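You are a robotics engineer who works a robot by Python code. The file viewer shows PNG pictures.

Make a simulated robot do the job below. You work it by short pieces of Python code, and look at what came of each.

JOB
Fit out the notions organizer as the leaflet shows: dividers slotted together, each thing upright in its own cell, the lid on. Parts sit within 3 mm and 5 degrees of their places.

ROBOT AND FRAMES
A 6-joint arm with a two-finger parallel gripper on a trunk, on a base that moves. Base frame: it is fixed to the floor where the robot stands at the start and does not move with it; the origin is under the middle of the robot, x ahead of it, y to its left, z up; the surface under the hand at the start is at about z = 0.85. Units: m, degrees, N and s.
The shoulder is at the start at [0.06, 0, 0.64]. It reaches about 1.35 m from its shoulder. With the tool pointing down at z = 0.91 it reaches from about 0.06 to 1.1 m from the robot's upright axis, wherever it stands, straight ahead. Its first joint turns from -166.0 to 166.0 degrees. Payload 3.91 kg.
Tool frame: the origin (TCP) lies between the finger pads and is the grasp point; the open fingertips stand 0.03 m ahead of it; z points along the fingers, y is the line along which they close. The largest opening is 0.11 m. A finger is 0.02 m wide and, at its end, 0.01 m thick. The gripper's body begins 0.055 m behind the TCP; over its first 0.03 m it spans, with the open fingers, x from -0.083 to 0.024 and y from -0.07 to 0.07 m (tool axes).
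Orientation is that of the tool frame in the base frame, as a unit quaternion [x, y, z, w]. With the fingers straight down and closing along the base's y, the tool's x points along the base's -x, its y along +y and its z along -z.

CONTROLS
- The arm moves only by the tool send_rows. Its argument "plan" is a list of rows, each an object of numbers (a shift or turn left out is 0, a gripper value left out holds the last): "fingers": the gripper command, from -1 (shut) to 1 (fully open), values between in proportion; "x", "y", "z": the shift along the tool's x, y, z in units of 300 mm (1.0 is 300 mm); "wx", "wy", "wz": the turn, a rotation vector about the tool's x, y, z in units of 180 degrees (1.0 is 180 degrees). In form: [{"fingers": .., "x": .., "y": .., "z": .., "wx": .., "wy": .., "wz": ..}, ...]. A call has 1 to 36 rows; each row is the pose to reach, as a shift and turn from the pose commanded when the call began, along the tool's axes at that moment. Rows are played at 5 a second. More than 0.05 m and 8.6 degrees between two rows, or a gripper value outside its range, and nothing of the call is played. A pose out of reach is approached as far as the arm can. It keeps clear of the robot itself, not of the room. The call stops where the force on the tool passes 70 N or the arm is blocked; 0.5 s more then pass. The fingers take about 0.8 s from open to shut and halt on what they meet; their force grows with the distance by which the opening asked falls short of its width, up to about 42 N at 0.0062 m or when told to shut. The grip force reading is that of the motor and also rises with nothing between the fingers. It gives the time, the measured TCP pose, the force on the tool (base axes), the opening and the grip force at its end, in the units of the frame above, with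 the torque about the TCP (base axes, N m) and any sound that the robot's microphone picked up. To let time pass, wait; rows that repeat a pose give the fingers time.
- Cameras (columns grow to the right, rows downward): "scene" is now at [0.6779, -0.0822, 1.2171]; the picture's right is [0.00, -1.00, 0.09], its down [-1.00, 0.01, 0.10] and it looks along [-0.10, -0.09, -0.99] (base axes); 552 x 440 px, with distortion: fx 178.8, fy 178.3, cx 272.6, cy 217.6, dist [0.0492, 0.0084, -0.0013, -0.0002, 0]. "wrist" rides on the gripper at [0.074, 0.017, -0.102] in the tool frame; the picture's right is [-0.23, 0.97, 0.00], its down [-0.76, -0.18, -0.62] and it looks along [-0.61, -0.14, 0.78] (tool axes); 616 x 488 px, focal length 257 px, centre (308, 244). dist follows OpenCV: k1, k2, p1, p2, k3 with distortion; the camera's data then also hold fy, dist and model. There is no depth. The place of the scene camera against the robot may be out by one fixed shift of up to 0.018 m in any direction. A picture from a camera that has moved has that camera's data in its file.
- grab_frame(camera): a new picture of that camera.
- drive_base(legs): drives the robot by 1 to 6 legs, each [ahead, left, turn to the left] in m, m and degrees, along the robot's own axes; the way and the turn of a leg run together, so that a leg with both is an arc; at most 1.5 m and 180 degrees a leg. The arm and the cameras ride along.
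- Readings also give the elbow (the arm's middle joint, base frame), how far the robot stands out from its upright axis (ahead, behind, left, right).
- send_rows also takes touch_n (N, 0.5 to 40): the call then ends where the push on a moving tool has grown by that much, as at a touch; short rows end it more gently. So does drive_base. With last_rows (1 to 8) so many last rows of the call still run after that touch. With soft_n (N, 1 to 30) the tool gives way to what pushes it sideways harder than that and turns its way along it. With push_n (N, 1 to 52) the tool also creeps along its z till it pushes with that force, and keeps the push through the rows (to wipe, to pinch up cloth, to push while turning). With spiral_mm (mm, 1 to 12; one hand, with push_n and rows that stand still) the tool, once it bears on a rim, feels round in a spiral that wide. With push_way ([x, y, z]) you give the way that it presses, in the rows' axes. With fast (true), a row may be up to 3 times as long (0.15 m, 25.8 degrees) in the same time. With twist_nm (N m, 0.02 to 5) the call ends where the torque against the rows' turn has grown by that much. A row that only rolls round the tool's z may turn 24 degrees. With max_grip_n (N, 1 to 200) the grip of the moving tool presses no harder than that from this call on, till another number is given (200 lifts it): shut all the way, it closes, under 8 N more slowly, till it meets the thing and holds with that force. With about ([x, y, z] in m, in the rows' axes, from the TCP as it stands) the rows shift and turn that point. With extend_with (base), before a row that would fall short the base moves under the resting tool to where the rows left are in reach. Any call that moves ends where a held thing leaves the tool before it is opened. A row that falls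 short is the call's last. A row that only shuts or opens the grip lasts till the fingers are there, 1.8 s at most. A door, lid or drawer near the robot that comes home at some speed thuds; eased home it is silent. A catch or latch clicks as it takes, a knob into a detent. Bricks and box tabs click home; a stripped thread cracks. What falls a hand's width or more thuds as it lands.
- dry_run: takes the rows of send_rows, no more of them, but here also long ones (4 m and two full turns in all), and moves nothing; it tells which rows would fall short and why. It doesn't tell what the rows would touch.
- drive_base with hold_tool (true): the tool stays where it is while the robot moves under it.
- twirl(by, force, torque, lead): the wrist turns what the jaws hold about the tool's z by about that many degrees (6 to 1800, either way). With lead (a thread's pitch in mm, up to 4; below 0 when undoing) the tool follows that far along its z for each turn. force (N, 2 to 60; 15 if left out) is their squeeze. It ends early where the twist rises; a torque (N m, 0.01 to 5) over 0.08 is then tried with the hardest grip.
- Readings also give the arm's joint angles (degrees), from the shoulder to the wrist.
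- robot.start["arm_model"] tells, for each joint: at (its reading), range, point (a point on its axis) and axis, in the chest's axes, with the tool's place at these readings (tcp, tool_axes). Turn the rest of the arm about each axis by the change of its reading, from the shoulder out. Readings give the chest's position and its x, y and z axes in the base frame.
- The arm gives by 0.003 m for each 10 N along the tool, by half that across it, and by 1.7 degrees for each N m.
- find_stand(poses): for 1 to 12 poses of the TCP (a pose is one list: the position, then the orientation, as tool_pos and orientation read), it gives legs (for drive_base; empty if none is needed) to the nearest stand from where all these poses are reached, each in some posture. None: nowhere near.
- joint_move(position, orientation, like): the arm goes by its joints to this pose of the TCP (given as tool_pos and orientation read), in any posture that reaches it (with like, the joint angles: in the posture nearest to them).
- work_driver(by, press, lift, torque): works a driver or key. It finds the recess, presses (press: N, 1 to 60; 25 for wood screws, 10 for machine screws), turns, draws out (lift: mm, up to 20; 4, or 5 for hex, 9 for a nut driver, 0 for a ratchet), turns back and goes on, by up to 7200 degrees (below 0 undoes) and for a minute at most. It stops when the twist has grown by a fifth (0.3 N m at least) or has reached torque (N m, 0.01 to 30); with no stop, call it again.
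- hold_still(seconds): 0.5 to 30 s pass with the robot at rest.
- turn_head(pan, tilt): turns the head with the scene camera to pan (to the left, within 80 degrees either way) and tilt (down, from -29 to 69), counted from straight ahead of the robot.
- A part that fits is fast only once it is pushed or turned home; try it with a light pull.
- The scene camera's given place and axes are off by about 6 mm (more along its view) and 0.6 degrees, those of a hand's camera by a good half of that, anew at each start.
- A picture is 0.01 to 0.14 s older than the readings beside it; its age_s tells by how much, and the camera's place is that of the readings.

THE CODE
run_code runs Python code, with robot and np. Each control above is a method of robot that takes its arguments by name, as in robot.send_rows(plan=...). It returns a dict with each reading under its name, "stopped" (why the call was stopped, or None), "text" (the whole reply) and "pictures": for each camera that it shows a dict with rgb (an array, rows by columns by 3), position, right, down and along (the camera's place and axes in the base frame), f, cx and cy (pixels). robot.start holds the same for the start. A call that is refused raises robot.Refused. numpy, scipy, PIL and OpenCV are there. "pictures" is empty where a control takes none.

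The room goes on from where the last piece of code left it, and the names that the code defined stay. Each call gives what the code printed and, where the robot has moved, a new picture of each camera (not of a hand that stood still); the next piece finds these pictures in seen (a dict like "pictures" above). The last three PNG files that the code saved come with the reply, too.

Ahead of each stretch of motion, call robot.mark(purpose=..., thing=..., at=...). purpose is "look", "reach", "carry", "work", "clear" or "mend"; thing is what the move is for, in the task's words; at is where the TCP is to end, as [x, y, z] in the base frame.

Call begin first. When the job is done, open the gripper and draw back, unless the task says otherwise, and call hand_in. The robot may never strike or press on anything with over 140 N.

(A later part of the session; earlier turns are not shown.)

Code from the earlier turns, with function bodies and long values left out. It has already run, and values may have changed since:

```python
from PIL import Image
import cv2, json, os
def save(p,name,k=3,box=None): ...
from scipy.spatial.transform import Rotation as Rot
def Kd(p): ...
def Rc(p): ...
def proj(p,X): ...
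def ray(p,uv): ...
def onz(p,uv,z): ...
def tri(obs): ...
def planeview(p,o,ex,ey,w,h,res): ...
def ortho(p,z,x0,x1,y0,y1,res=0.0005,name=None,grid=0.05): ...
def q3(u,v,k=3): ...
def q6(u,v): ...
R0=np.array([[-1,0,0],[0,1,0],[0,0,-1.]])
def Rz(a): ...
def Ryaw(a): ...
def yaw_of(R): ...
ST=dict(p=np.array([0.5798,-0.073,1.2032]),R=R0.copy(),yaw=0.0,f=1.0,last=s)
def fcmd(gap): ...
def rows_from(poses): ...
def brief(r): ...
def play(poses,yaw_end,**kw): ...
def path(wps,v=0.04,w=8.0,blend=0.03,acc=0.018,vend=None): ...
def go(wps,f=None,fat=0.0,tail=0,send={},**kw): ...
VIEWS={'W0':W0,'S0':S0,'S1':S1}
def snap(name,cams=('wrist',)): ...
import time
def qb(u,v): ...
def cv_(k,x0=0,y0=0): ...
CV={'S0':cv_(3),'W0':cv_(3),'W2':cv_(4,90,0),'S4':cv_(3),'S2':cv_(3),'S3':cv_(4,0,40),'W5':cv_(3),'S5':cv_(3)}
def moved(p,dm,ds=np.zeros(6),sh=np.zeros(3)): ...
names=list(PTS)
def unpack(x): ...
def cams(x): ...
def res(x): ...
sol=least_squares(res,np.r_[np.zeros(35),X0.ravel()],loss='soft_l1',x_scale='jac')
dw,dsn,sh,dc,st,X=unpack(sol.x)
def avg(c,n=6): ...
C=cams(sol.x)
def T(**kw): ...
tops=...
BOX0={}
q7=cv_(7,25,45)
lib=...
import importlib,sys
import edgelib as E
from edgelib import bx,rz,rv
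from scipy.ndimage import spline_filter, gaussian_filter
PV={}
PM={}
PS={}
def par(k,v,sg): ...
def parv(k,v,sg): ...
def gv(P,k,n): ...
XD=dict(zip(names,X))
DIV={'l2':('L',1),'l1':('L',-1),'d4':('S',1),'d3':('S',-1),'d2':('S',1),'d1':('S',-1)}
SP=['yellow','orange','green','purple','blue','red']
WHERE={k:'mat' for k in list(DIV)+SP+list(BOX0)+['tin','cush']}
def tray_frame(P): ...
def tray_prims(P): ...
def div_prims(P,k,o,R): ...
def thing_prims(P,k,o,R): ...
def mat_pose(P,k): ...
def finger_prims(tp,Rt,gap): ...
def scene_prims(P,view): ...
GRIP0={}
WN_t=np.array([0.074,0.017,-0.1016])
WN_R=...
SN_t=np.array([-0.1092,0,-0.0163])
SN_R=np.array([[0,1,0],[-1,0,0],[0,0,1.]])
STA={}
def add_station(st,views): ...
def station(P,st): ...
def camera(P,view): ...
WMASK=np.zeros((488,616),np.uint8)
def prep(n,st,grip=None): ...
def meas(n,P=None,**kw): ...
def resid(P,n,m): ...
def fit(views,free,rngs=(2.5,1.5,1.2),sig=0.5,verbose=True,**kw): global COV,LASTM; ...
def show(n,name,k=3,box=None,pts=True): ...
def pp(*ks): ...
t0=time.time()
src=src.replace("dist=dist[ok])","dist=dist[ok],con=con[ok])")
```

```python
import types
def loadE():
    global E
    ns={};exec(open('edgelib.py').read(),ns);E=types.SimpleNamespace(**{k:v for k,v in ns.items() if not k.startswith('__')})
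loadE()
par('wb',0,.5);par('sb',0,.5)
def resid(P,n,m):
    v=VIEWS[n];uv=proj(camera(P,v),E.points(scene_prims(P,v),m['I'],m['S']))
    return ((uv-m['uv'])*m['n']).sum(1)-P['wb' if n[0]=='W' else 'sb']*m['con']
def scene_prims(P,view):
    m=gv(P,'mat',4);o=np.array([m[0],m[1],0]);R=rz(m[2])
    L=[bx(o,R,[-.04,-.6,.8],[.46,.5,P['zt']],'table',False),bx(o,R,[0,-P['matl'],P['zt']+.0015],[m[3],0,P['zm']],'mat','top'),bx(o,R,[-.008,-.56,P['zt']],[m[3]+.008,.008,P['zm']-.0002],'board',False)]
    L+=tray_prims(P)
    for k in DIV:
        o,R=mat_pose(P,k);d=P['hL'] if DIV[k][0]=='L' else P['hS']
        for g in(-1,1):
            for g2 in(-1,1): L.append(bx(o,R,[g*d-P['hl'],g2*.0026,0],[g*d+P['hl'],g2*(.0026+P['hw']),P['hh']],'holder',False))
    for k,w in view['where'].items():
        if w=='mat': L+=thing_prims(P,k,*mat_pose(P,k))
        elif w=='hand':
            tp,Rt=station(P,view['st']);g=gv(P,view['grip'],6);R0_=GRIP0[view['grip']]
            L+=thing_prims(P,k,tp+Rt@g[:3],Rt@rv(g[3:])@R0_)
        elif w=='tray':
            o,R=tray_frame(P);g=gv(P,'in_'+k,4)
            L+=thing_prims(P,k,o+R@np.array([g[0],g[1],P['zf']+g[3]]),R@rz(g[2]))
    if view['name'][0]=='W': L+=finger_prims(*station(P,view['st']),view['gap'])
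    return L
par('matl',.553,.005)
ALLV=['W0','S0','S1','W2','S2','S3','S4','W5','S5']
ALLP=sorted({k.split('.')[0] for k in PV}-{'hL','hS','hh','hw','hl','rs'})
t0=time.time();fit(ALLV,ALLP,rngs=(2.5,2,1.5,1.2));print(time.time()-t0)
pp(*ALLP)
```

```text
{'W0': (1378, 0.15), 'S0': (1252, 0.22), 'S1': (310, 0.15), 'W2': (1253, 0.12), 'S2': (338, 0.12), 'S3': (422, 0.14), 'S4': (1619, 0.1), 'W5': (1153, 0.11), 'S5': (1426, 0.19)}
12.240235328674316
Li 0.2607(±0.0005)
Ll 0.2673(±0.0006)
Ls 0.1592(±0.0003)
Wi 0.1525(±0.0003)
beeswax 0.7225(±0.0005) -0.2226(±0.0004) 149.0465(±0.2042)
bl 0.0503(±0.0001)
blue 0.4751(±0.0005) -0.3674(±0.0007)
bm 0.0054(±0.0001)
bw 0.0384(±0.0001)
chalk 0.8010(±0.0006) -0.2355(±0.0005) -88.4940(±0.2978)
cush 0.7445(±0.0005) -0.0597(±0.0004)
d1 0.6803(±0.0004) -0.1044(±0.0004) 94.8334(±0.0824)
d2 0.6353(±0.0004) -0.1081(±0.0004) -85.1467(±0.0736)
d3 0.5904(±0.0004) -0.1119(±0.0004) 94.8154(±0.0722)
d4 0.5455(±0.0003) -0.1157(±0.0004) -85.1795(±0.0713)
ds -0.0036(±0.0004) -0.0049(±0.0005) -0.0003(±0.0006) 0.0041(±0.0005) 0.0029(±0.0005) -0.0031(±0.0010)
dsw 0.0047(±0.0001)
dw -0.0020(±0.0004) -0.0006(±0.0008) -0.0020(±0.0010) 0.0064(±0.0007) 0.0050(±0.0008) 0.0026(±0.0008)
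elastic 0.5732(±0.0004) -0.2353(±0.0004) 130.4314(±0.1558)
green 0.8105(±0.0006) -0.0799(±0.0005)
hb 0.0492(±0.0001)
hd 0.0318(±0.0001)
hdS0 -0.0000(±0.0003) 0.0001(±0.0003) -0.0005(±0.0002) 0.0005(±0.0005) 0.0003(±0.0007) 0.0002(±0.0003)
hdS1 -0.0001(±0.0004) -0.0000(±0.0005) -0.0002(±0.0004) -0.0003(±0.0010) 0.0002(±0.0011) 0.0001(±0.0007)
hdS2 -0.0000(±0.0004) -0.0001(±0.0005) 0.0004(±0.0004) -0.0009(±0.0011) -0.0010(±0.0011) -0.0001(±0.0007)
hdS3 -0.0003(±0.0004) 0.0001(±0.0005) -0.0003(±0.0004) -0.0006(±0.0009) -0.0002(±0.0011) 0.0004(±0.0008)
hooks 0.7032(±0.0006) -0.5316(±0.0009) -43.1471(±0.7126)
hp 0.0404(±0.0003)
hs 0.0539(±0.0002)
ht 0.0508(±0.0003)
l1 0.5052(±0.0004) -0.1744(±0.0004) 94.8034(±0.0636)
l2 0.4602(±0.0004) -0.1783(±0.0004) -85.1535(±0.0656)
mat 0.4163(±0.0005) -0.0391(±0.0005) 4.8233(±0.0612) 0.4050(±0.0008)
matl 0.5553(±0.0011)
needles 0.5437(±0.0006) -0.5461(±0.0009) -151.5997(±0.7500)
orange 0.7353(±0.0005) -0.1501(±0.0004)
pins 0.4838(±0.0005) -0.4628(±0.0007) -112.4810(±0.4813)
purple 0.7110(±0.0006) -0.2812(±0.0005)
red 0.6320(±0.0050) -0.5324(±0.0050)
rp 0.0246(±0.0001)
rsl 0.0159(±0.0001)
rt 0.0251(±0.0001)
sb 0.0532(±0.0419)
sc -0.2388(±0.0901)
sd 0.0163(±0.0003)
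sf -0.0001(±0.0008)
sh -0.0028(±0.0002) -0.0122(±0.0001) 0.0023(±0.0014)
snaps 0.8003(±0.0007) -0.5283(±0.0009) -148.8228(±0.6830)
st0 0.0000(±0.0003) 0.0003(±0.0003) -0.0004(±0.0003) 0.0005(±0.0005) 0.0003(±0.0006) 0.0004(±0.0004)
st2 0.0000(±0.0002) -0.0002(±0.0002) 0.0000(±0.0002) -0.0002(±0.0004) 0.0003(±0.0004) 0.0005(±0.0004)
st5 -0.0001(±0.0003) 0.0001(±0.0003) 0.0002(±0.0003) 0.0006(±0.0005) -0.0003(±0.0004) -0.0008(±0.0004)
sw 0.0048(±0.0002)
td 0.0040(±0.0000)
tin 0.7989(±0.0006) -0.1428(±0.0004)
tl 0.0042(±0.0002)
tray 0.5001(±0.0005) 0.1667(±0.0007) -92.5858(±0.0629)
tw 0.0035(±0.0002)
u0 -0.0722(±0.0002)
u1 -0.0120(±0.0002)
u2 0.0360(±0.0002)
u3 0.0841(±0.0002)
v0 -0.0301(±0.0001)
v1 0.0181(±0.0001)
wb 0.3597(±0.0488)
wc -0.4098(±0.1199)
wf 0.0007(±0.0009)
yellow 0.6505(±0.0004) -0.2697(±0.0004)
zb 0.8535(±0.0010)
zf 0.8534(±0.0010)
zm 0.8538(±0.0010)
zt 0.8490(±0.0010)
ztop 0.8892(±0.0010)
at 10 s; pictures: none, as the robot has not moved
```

```python
NST=[5]
def look(grip=None,free=(),only=None,fitit=True,rngs=(3,2,1.2),navg=2):
    NST[0]+=1;st=str(NST[0]);snap(st,('wrist','scene'))
    for c,n in(('wrist','W'+st),('scene','S'+st)):
        VIEWS[n]['avg']=avg(c,navg);prep(n,st,grip)
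    add_station(st,['W'+st,'S'+st])
    if fitit: fit(['W'+st,'S'+st],['st'+st]+list(free),rngs=rngs,only=only)
    report(st);return st
def report(st):
    p,R=station(PV,st);print('station',st,'actual',p,'yaw %.2f'%near(yaw_of(R),ST['yaw']),'z-axis',R[:,2],'| cmd-actual',(ST['p']-p)*1000,'%.2f'%(ST['yaw']-near(yaw_of(R),ST['yaw'])),'| vs reading',gv(PV,'st'+st,3)*1000)
def near(a,b): return b+(a-b+180)%360-180
def offs(st):
    p,R=station(PV,st);return np.r_[ST['p']-p,ST['yaw']-near(yaw_of(R),ST['yaw'])]
report('5')
o,R=mat_pose(PV,'l2');tg=o+R@np.array([0.002,0,0]);tg=np.r_[tg[:2],PV['zm']+PV['hd']-0.018+0.03,PV['l2.2']+180]
print(tg)
robot.mark(purpose='reach',thing='long divider',at=[float(a) for a in tg[:3]])
r=go([tg+offs('5')],f=fcmd(0.022),v=0.03,vend=0.005)
st=look()
```

```text
station 5 actual [ 0.4619 -0.176   1.0297] yaw 94.68 z-axis [-0.0001  0.002  -1.    ] | cmd-actual [ 2.141  -1.0106  0.3083] -0.08 | vs reading [-0.0734  0.1157  0.2432]
[ 0.4604 -0.1803  0.8976 94.8465]
t 11.9 pos [0.4596, -0.1821, 0.9001] yaw 94.78 zaxis [-0.0028 -0.0001 -1.    ] F [-0.3, 0.8, -0.9] T [0.02, -0.01, -0.01] gap 0.022 grip 0.0 stopped None
   ["joints allow a turn about the tool's z of: [290.0, -50.0]"]
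{'W6': (1090, 0.21), 'S6': (493, 0.21)}
station 6 actual [ 0.46   -0.1799  0.8992] yaw 94.75 z-axis [-0.0013  0.0019 -1.    ] | cmd-actual [ 2.4769 -1.3908 -1.2788] 0.01 | vs reading [ 0.1266  0.8236 -0.6144]
at 12 s; pictures: scene, wrist
```

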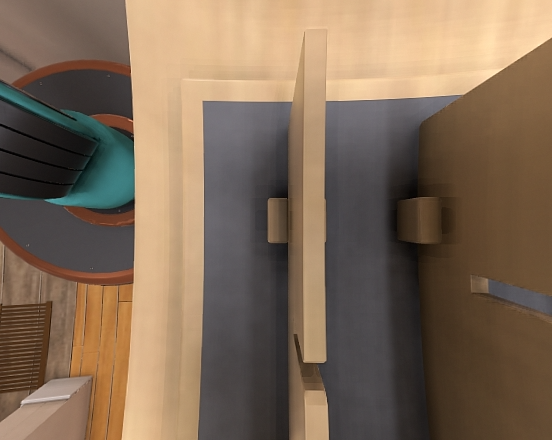

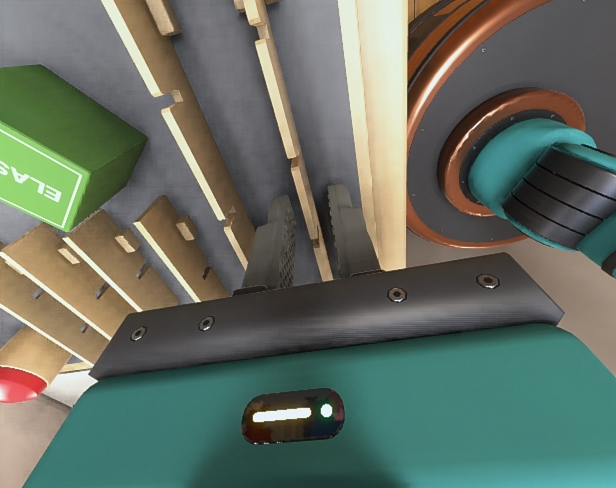

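```python
ALLV=['W0','S0','S1','W2','S2','S3','S4','W5','S5','W6','S6']
def allp(): return sorted({k.split('.')[0] for k in PV}-{'hL','hS','hh','hw','hl','rs'})
fit(ALLV,allp(),rngs=(3,2,1.5,1.2))
pp('dw','ds','sh','wc','sc','wf','sf','wb','sb','l2','l1','hd','td','dsw','Ll','zm','zt','ztop','zf','tray','st6');report('6')
show('W6','a.png',k=5,box=(120,0,440,310));show('S6','b.png',k=3)
```

```text
{'W0': (1380, 0.15), 'S0': (1219, 0.22), 'S1': (328, 0.16), 'W2': (1260, 0.12), 'S2': (342, 0.13), 'S3': (424, 0.14), 'S4': (1622, 0.1), 'W5': (1147, 0.12), 'S5': (1330, 0.2), 'W6': (1100, 0.15), 'S6': (500, 0.15)}
dw -0.0024(±0.0003) -0.0008(±0.0007) -0.0012(±0.0009) 0.0062(±0.0005) 0.0050(±0.0007) 0.0024(±0.0008)
ds -0.0035(±0.0003) -0.0049(±0.0004) -0.0002(±0.0006) 0.0043(±0.0004) 0.0033(±0.0004) -0.0032(±0.0010)
sh -0.0027(±0.0001) -0.0121(±0.0001) 0.0019(±0.0013)
wc -0.4542(±0.1009)
sc -0.3054(±0.0567)
wf 0.0000(±0.0006)
sf -0.0009(±0.0006)
wb 0.4066(±0.0332)
sb 0.0695(±0.0335)
l2 0.4605(±0.0003) -0.1785(±0.0003) -85.1694(±0.0609)
l1 0.5054(±0.0003) -0.1747(±0.0003) 94.8109(±0.0618)
hd 0.0317(±0.0001)
td 0.0039(±0.0000)
dsw 0.0048(±0.0000)
Ll 0.2672(±0.0004)
zm 0.8537(±0.0011)
zt 0.8508(±0.0024)
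ztop 0.8890(±0.0011)
zf 0.8532(±0.0011)
tray 0.5003(±0.0005) 0.1662(±0.0006) -92.5748(±0.0622)
st6 0.0001(±0.0002) 0.0005(±0.0002) -0.0002(±0.0003) 0.0005(±0.0004) -0.0002(±0.0004) -0.0000(±0.0004)
station 6 actual [ 0.46   -0.1802  0.8996] yaw 94.69 z-axis [-0.0019  0.0017 -1.    ] | cmd-actual [ 2.4674 -1.0672 -1.6617] 0.07 | vs reading [ 0.1361  0.4999 -0.2315]
at 12 s; pictures: a.png, b.png
```

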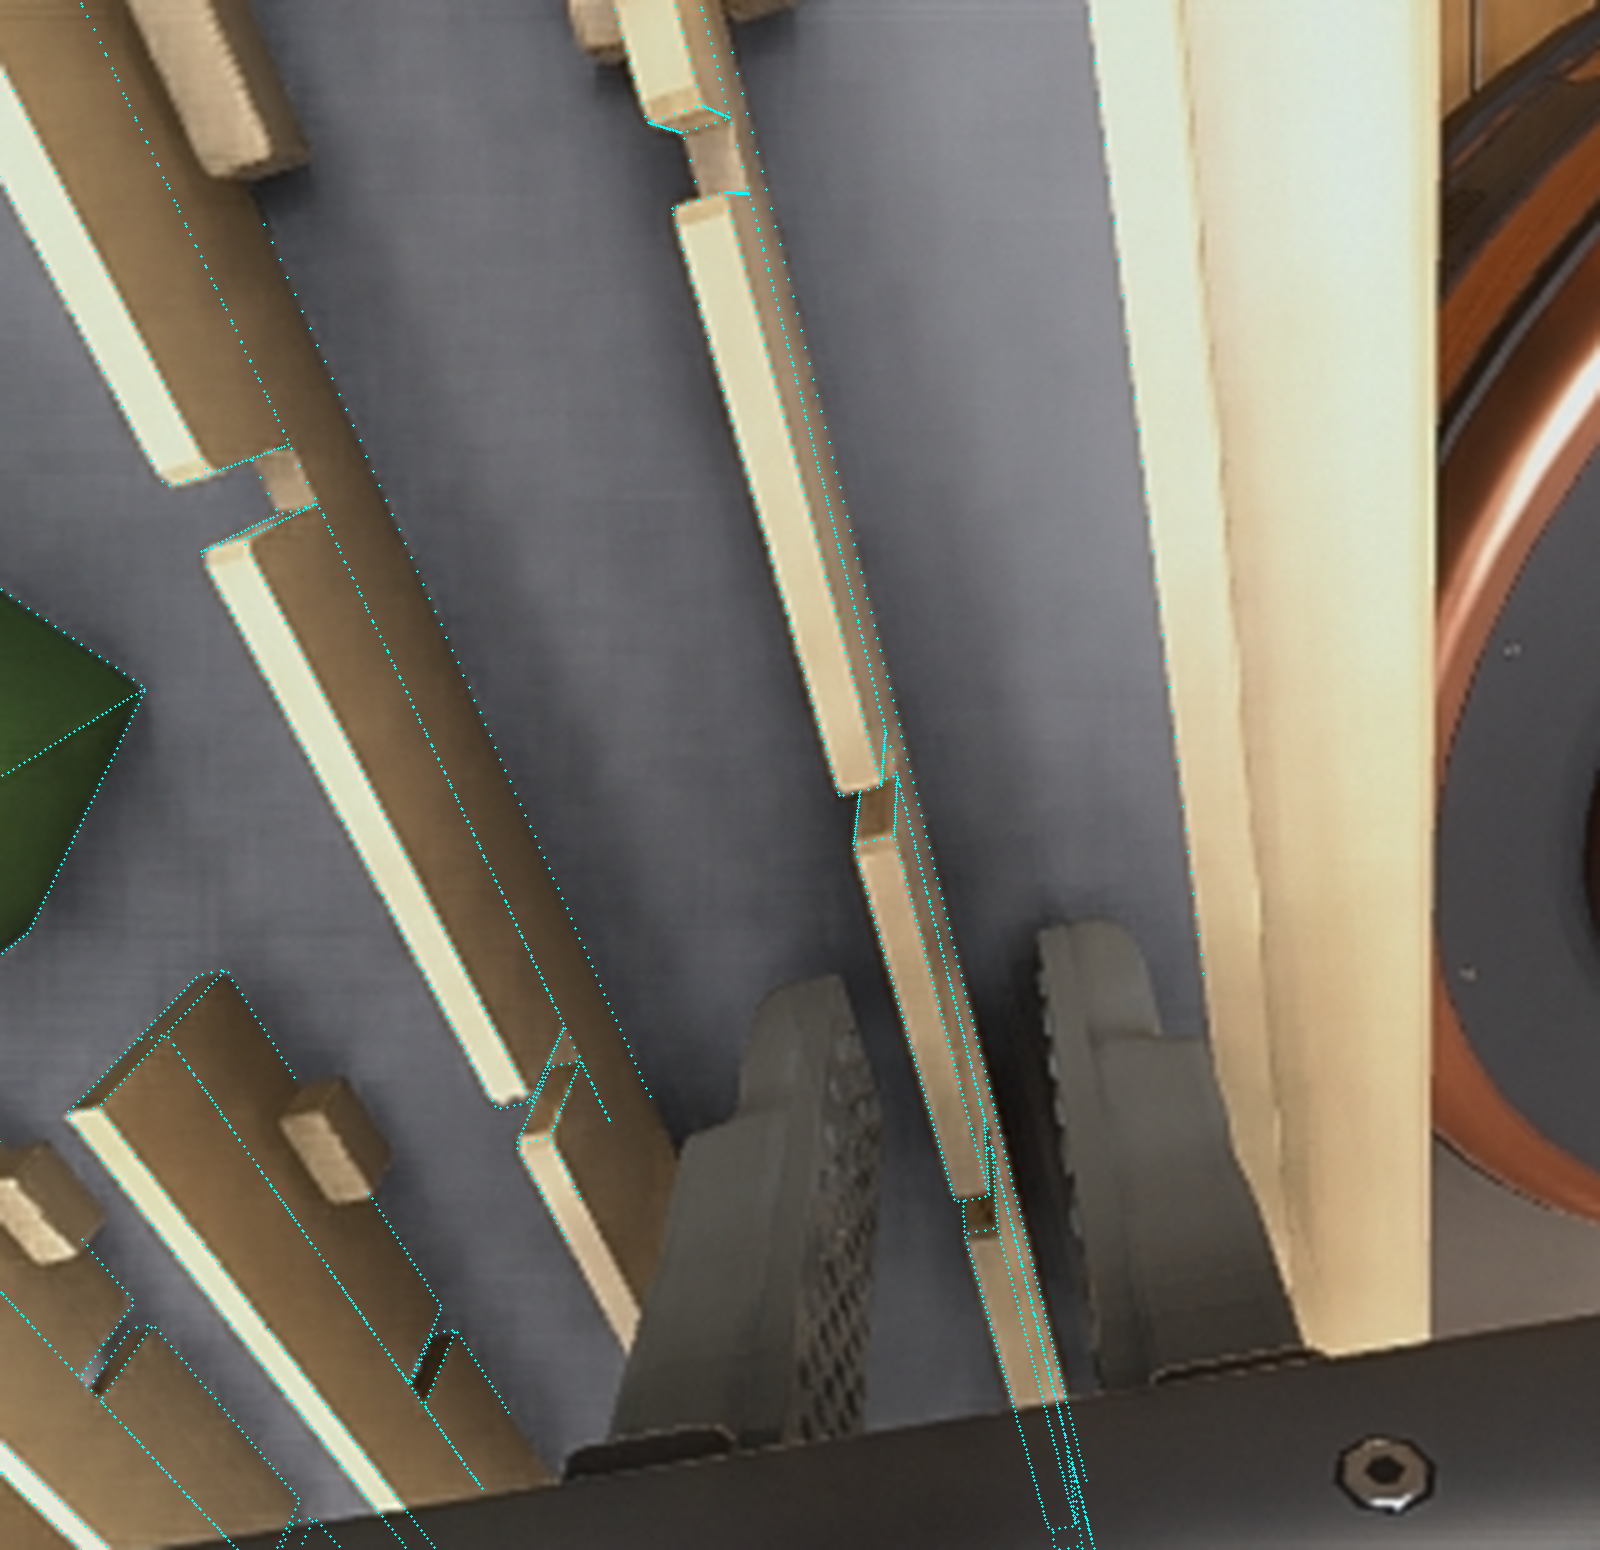

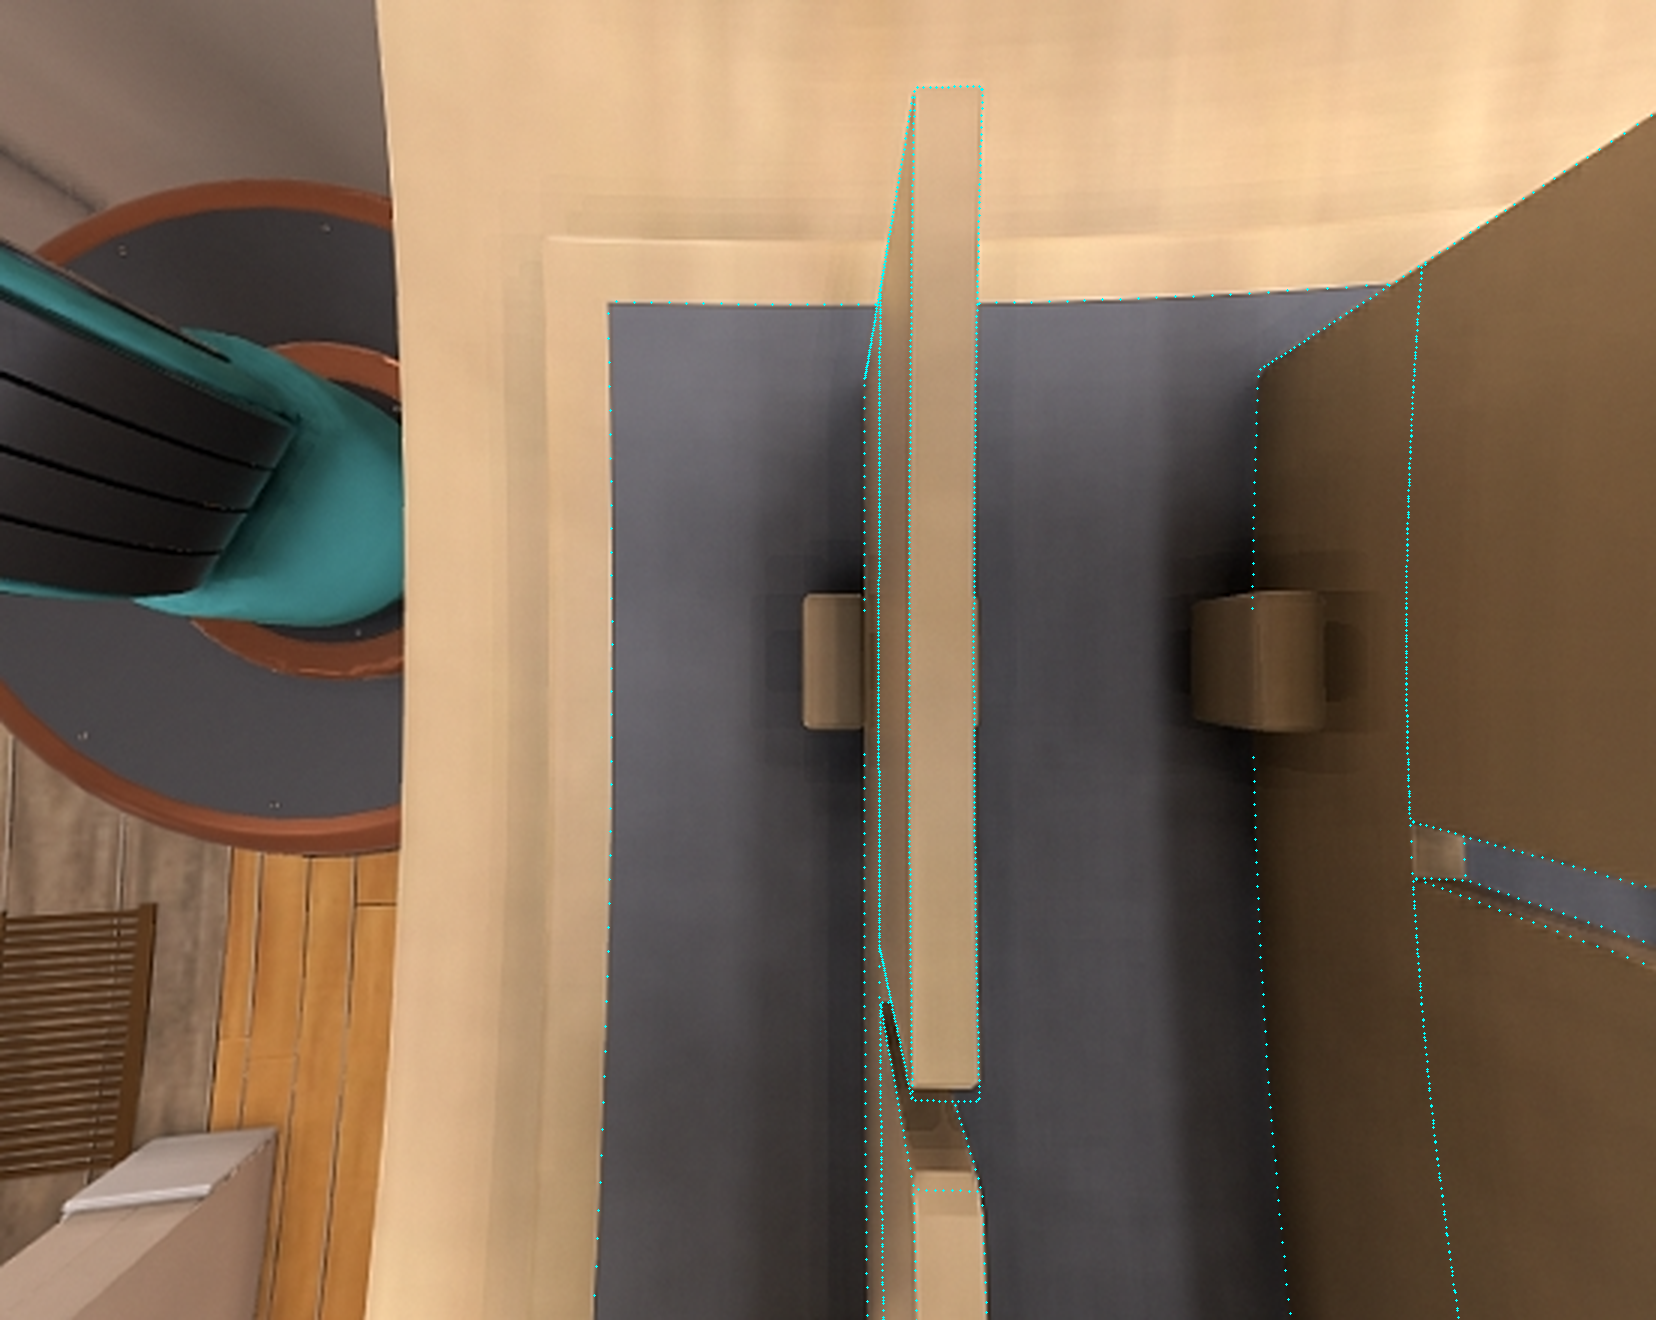

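```python
def grip(f=-1,d=(0,0,0),dyaw=0,**kw):
    return play([(ST['p']+np.array(d),Ryaw(ST['yaw']+dyaw),f)],ST['yaw']+dyaw,**kw)
def reg_grip(k,st,name):
    tp,Rt=station(PV,st);o,R=mat_pose(PV,k);GRIP0[name]=Rt.T@R
    parv(name,np.r_[Rt.T@(o-tp),0,0,0],[.002,.002,.002,.03,.03,.03]);WHERE[k]='hand'
r=grip()
reg_grip('l2','6','g_l2')
st=look('g_l2',['g_l2']);pp('g_l2')
```

```text
t 12.6 pos [0.4596, -0.1817, 0.8999] yaw 94.78 zaxis [-0.0028 -0.0001 -1.    ] F [0.8, 0.5, 0.6] T [-0.02, -0.07, 0.05] gap 0.0029 grip 42.3 stopped None
   ['mean force: [0.71, -0.01, 0.36]', "joints allow a turn about the tool's z of: [290.0, -50.0]"]
{'W7': (967, 0.13), 'S7': (431, 0.26)}
station 7 actual [ 0.4603 -0.1799  0.899 ] yaw 94.74 z-axis [-0.0016  0.0021 -1.    ] | cmd-actual [ 2.2042 -1.4255 -1.1196] 0.03 | vs reading [ 0.383   0.4799 -0.5064]
g_l2 -0.0015(±0.0001) 0.0006(±0.0001) 0.0463(±0.0002) -0.0167(±0.0024) -0.0014(±0.0018) 0.0013(±0.0003)
at 13 s; pictures: scene, wrist
```

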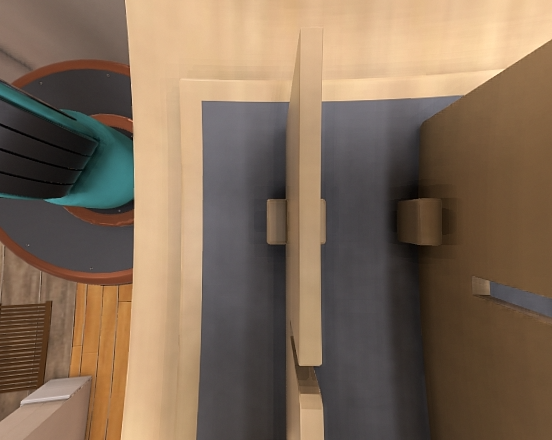

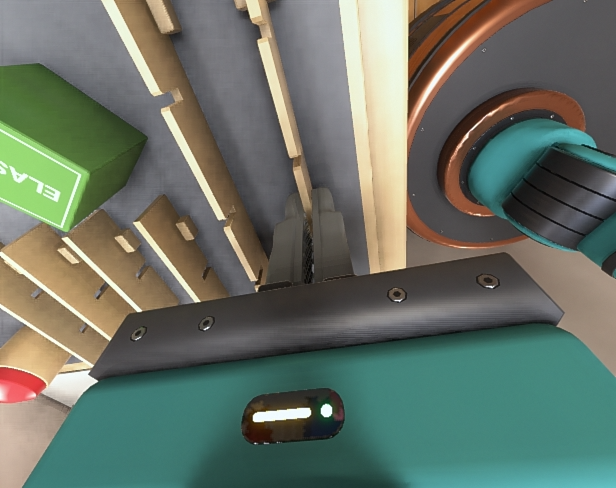

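```python
def obj_in_tray(st,g,P=None):
    P=P or PV;tp,Rt=station(P,st);gg=gv(P,g,6);o=tp+Rt@gg[:3];R=Rt@rv(gg[3:])@GRIP0[g]
    to,tR=tray_frame(P);return tR.T@(o-to),tR.T@R
def tool_for(g,u,v,ang,zbot,yaw_near):
    """level tool pose that puts the held thing's origin at tray (u,v), height zbot, turned ang against the tray"""
    gg=gv(PV,g,6);Ro=R0@rv(gg[3:])@GRIP0[g];a0=np.degrees(np.arctan2(Ro[1,0],Ro[0,0]))
    yaw=near(PV['tray.2']+ang-a0,yaw_near);to,tR=tray_frame(PV)
    o=to+tR@np.array([u,v,zbot]);return np.r_[o-Ryaw(yaw)@gg[:3],yaw]
tg=tool_for('g_l2',0,PV['v0'],0,PV['ztop']+0.012,90);print(tg)
c=tg+offs('7');p=ST['p']
robot.mark(purpose='carry',thing='long divider',at=[float(a) for a in tool_for('g_l2',0,PV['v0'],0,PV['zf'],90)[:3]])
r=go([(p[0],p[1],0.975,ST['yaw']),(c[0],c[1],0.975,c[3]),c],blend=0.035,vend=0.005,acc=0.012)
for k in('g_l2.3','g_l2.1'): PV[k]=PM[k]=0.0
st=look('g_l2',['g_l2'],rngs=(5,3,2,1.2));pp('g_l2')
print(obj_in_tray(st,'g_l2'))
show('W'+st,'a.png',k=3,box=(0,0,616,330));show('S'+st,'b.png',k=3)
```

```text
[ 0.4709  0.166   0.9473 87.3627]
t 16.1 pos [0.4709, 0.1666, 0.9458] yaw 87.57 zaxis [ 0.0014 -0.0014 -1.    ] F [-0.4, 0.6, -0.3] T [-0.02, 0.0, -0.02] gap 0.0029 grip 42.1 stopped None
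   ["joints allow a turn about the tool's z of: [230.0, -100.0]"]
{'W8': (845, 0.24), 'S8': (1108, 0.33)}
station 8 actual [0.4715 0.1668 0.9455] yaw 87.49 z-axis [ 0.0024 -0.0006 -1.    ] | cmd-actual [ 1.6206 -2.2273  0.6987] -0.10 | vs reading [ 0.1997  0.4369 -0.2725]
g_l2 -0.0013(±0.0000) 0.0004(±0.0000) 0.0448(±0.0003) -0.0032(±0.0009) 0.0051(±0.0026) 0.0024(±0.0003)
(array([-0.0006, -0.0291,  0.9007]), array([[ 1.    , -0.001 , -0.0075],
       [ 0.001 ,  1.    , -0.001 ],
       [ 0.0075,  0.001 ,  1.    ]]))
at 16 s; pictures: scene, wrist, a.png, b.png
```

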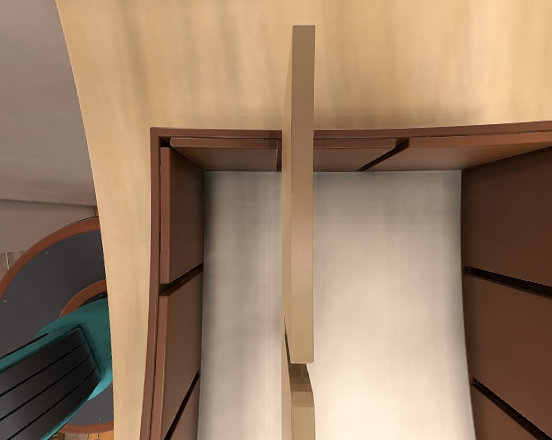

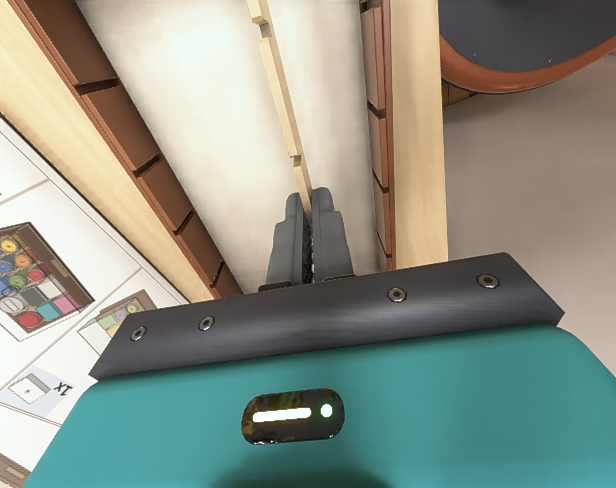

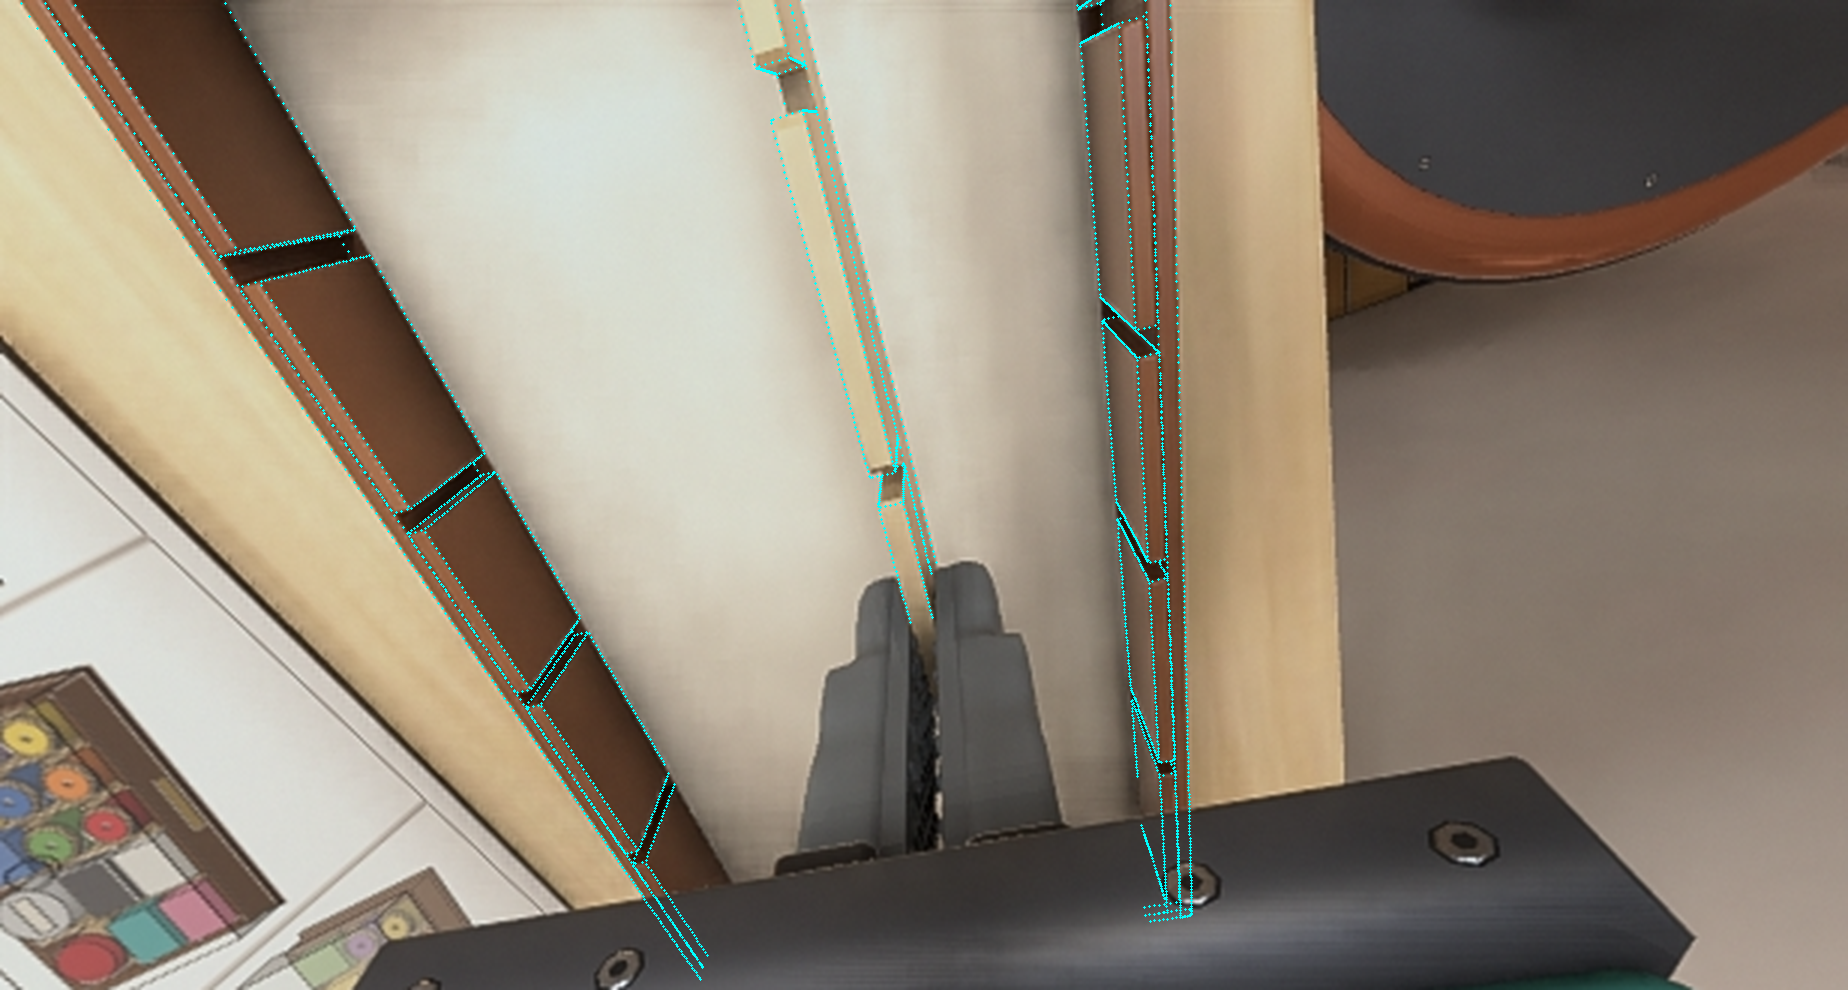

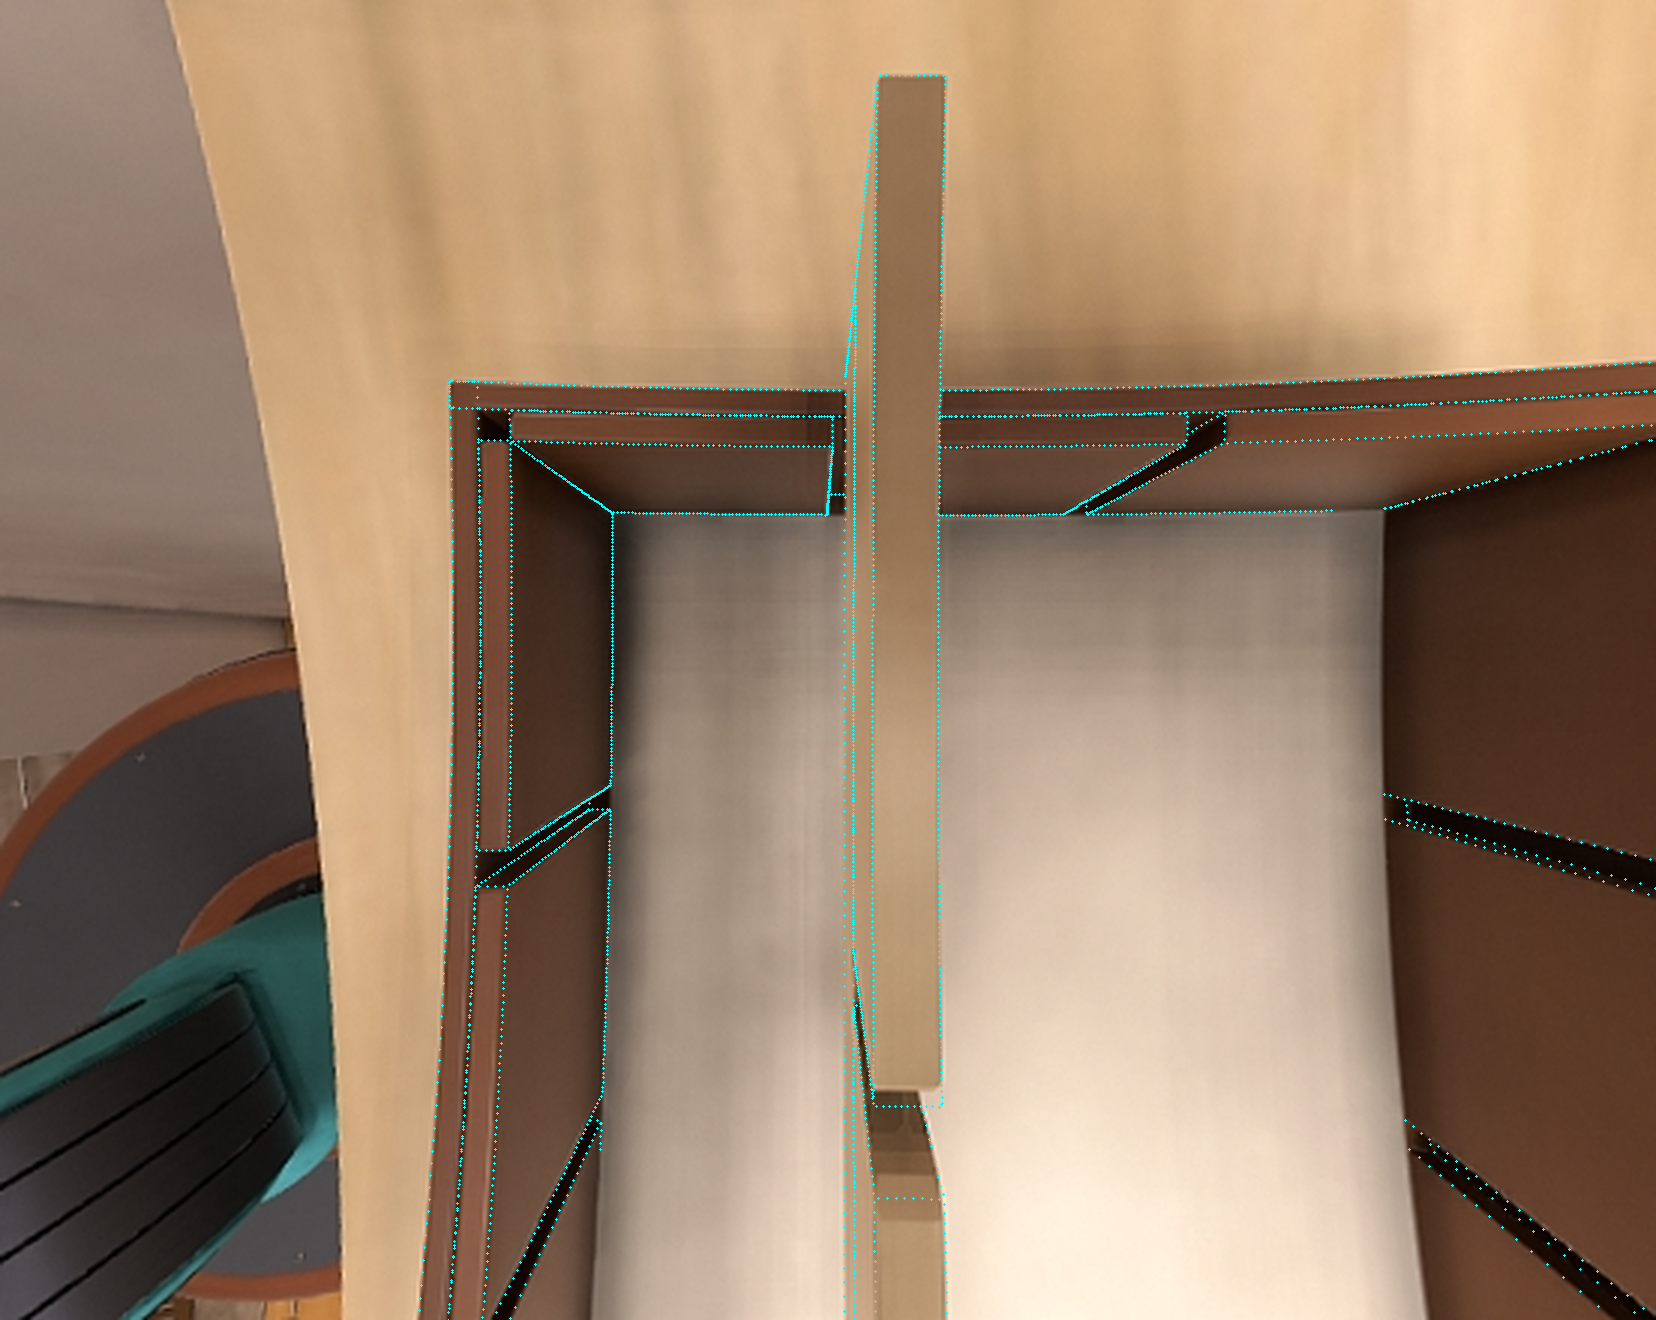

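```python
src=open('edgelib.py').read()
src=src.replace("                if use=='top' and (a==2 or s2<0): continue\n","                if use=='top' and (a==2 or s2<0): continue\n                if isinstance(use,list) and (a,s1,s2) in use: continue\n")
open('edgelib.py','w').write(src); loadE()
def div_prims(P,k,o,R):
    t,h,sw,sd=P['td']/2,P['hd'],P['dsw']/2,P['sd'];L=[]
    if DIV[k][0]=='L':
        a=P['Ll']/2;us=[-a-sw]+[P[f'u{i}'] for i in range(4)]+[a+sw]
        L.append(bx(o,R,[-a,-t,0],[a,t,h-sd],k))
        for i in range(5): L.append(bx(o,R,[us[i]+sw,-t,h-sd],[us[i+1]-sw,t,h],k,[None]+[(1,-1,1)]*(i>0)+[(1,1,1)]*(i<4)))
    else:
        a=P['Ls']/2;us=[-a-sw,P['v0'],P['v1'],a+sw]
        L.append(bx(o,R,[-a,-t,sd],[a,t,h],k))
        for i in range(3): L.append(bx(o,R,[us[i]+sw,-t,0],[us[i+1]-sw,t,sd],k,[None]+[(1,-1,-1)]*(i>0)+[(1,1,-1)]*(i<2)))
    return L
# own grip pose for the picture taken while the holders still bore on the divider
parv('g_l2a',gv(PV,'g_l2',6),[.002,.002,.002,.03,.03,.03]);GRIP0['g_l2a']=GRIP0['g_l2']
for n in('W7','S7'): VIEWS[n]['grip']='g_l2a'
for k in('g_l2','g_l2a'): PV[k+'.2']=0.0463;PV[k+'.4']=0
PV['g_l2a.3']=-0.016;PV['g_l2a.1']=0.0006
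ALLV+=['W7','S7','W8','S8']
fit(ALLV,allp(),rngs=(3,2,1.5,1.2))
pp('dw','ds','sh','wc','sc','wf','sf','wb','sb','hd','td','dsw','Ll','Ls','zm','zt','ztop','zf','zb','tray','Li','Wi','tl','tw','sw','v0','v1','u0','u1','u2','u3','g_l2','g_l2a','st8');report('8')
print(obj_in_tray('8','g_l2'))
show('S8','b.png',k=7,box=(240,90,440,200));show('W8','a.png',k=6,box=(200,0,420,230))
```

```text
{'W0': (1343, 0.14), 'S0': (1186, 0.22), 'S1': (306, 0.16), 'W2': (1208, 0.12), 'S2': (288, 0.12), 'S3': (426, 0.15), 'S4': (1656, 0.11), 'W5': (1133, 0.11), 'S5': (1299, 0.21), 'W6': (1083, 0.15), 'S6': (497, 0.15), 'W7': (949, 0.13), 'S7': (467, 0.28), 'W8': (746, 0.18), 'S8': (987, 0.28)}
dw -0.0026(±0.0003) -0.0011(±0.0006) -0.0008(±0.0007) 0.0058(±0.0004) 0.0054(±0.0006) 0.0020(±0.0006)
ds -0.0034(±0.0003) -0.0048(±0.0003) -0.0002(±0.0006) 0.0045(±0.0004) 0.0034(±0.0003) -0.0034(±0.0008)
sh -0.0027(±0.0001) -0.0120(±0.0001) 0.0014(±0.0011)
wc -0.4286(±0.0887)
sc -0.3032(±0.0531)
wf -0.0005(±0.0005)
sf -0.0013(±0.0006)
wb 0.4068(±0.0288)
sb 0.0309(±0.0301)
hd 0.0317(±0.0000)
td 0.0039(±0.0000)
dsw 0.0048(±0.0000)
Ll 0.2670(±0.0002)
Ls 0.1590(±0.0002)
zm 0.8537(±0.0009)
zt 0.8503(±0.0014)
ztop 0.8890(±0.0009)
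zf 0.8560(±0.0030)
zb 0.8534(±0.0009)
tray 0.5002(±0.0004) 0.1658(±0.0004) -92.5650(±0.0463)
Li 0.2605(±0.0002)
Wi 0.1523(±0.0001)
tl 0.0041(±0.0001)
tw 0.0034(±0.0000)
sw 0.0050(±0.0000)
v0 -0.0298(±0.0001)
v1 0.0182(±0.0001)
u0 -0.0720(±0.0001)
u1 -0.0120(±0.0001)
u2 0.0360(±0.0001)
u3 0.0841(±0.0001)
g_l2 -0.0013(±0.0003) 0.0002(±0.0003) 0.0452(±0.0009) -0.0033(±0.0010) 0.0042(±0.0029) 0.0019(±0.0009)
g_l2a -0.0014(±0.0003) 0.0000(±0.0003) 0.0462(±0.0009) -0.0003(±0.0012) -0.0038(±0.0026) 0.0003(±0.0009)
st8 0.0000(±0.0003) 0.0001(±0.0003) -0.0001(±0.0002) 0.0002(±0.0004) 0.0001(±0.0005) 0.0002(±0.0004)
station 8 actual [0.4713 0.1664 0.9457] yaw 87.49 z-axis [ 0.0024 -0.0009 -1.    ] | cmd-actual [ 1.7751 -1.855   0.5309] -0.10 | vs reading [ 0.0452  0.0647 -0.1047]
(array([-0.0006, -0.0291,  0.9005]), array([[ 1.    , -0.0014, -0.0069],
       [ 0.0014,  1.    , -0.0008],
       [ 0.0069,  0.0008,  1.    ]]))
at 16 s; pictures: b.png, a.png
```

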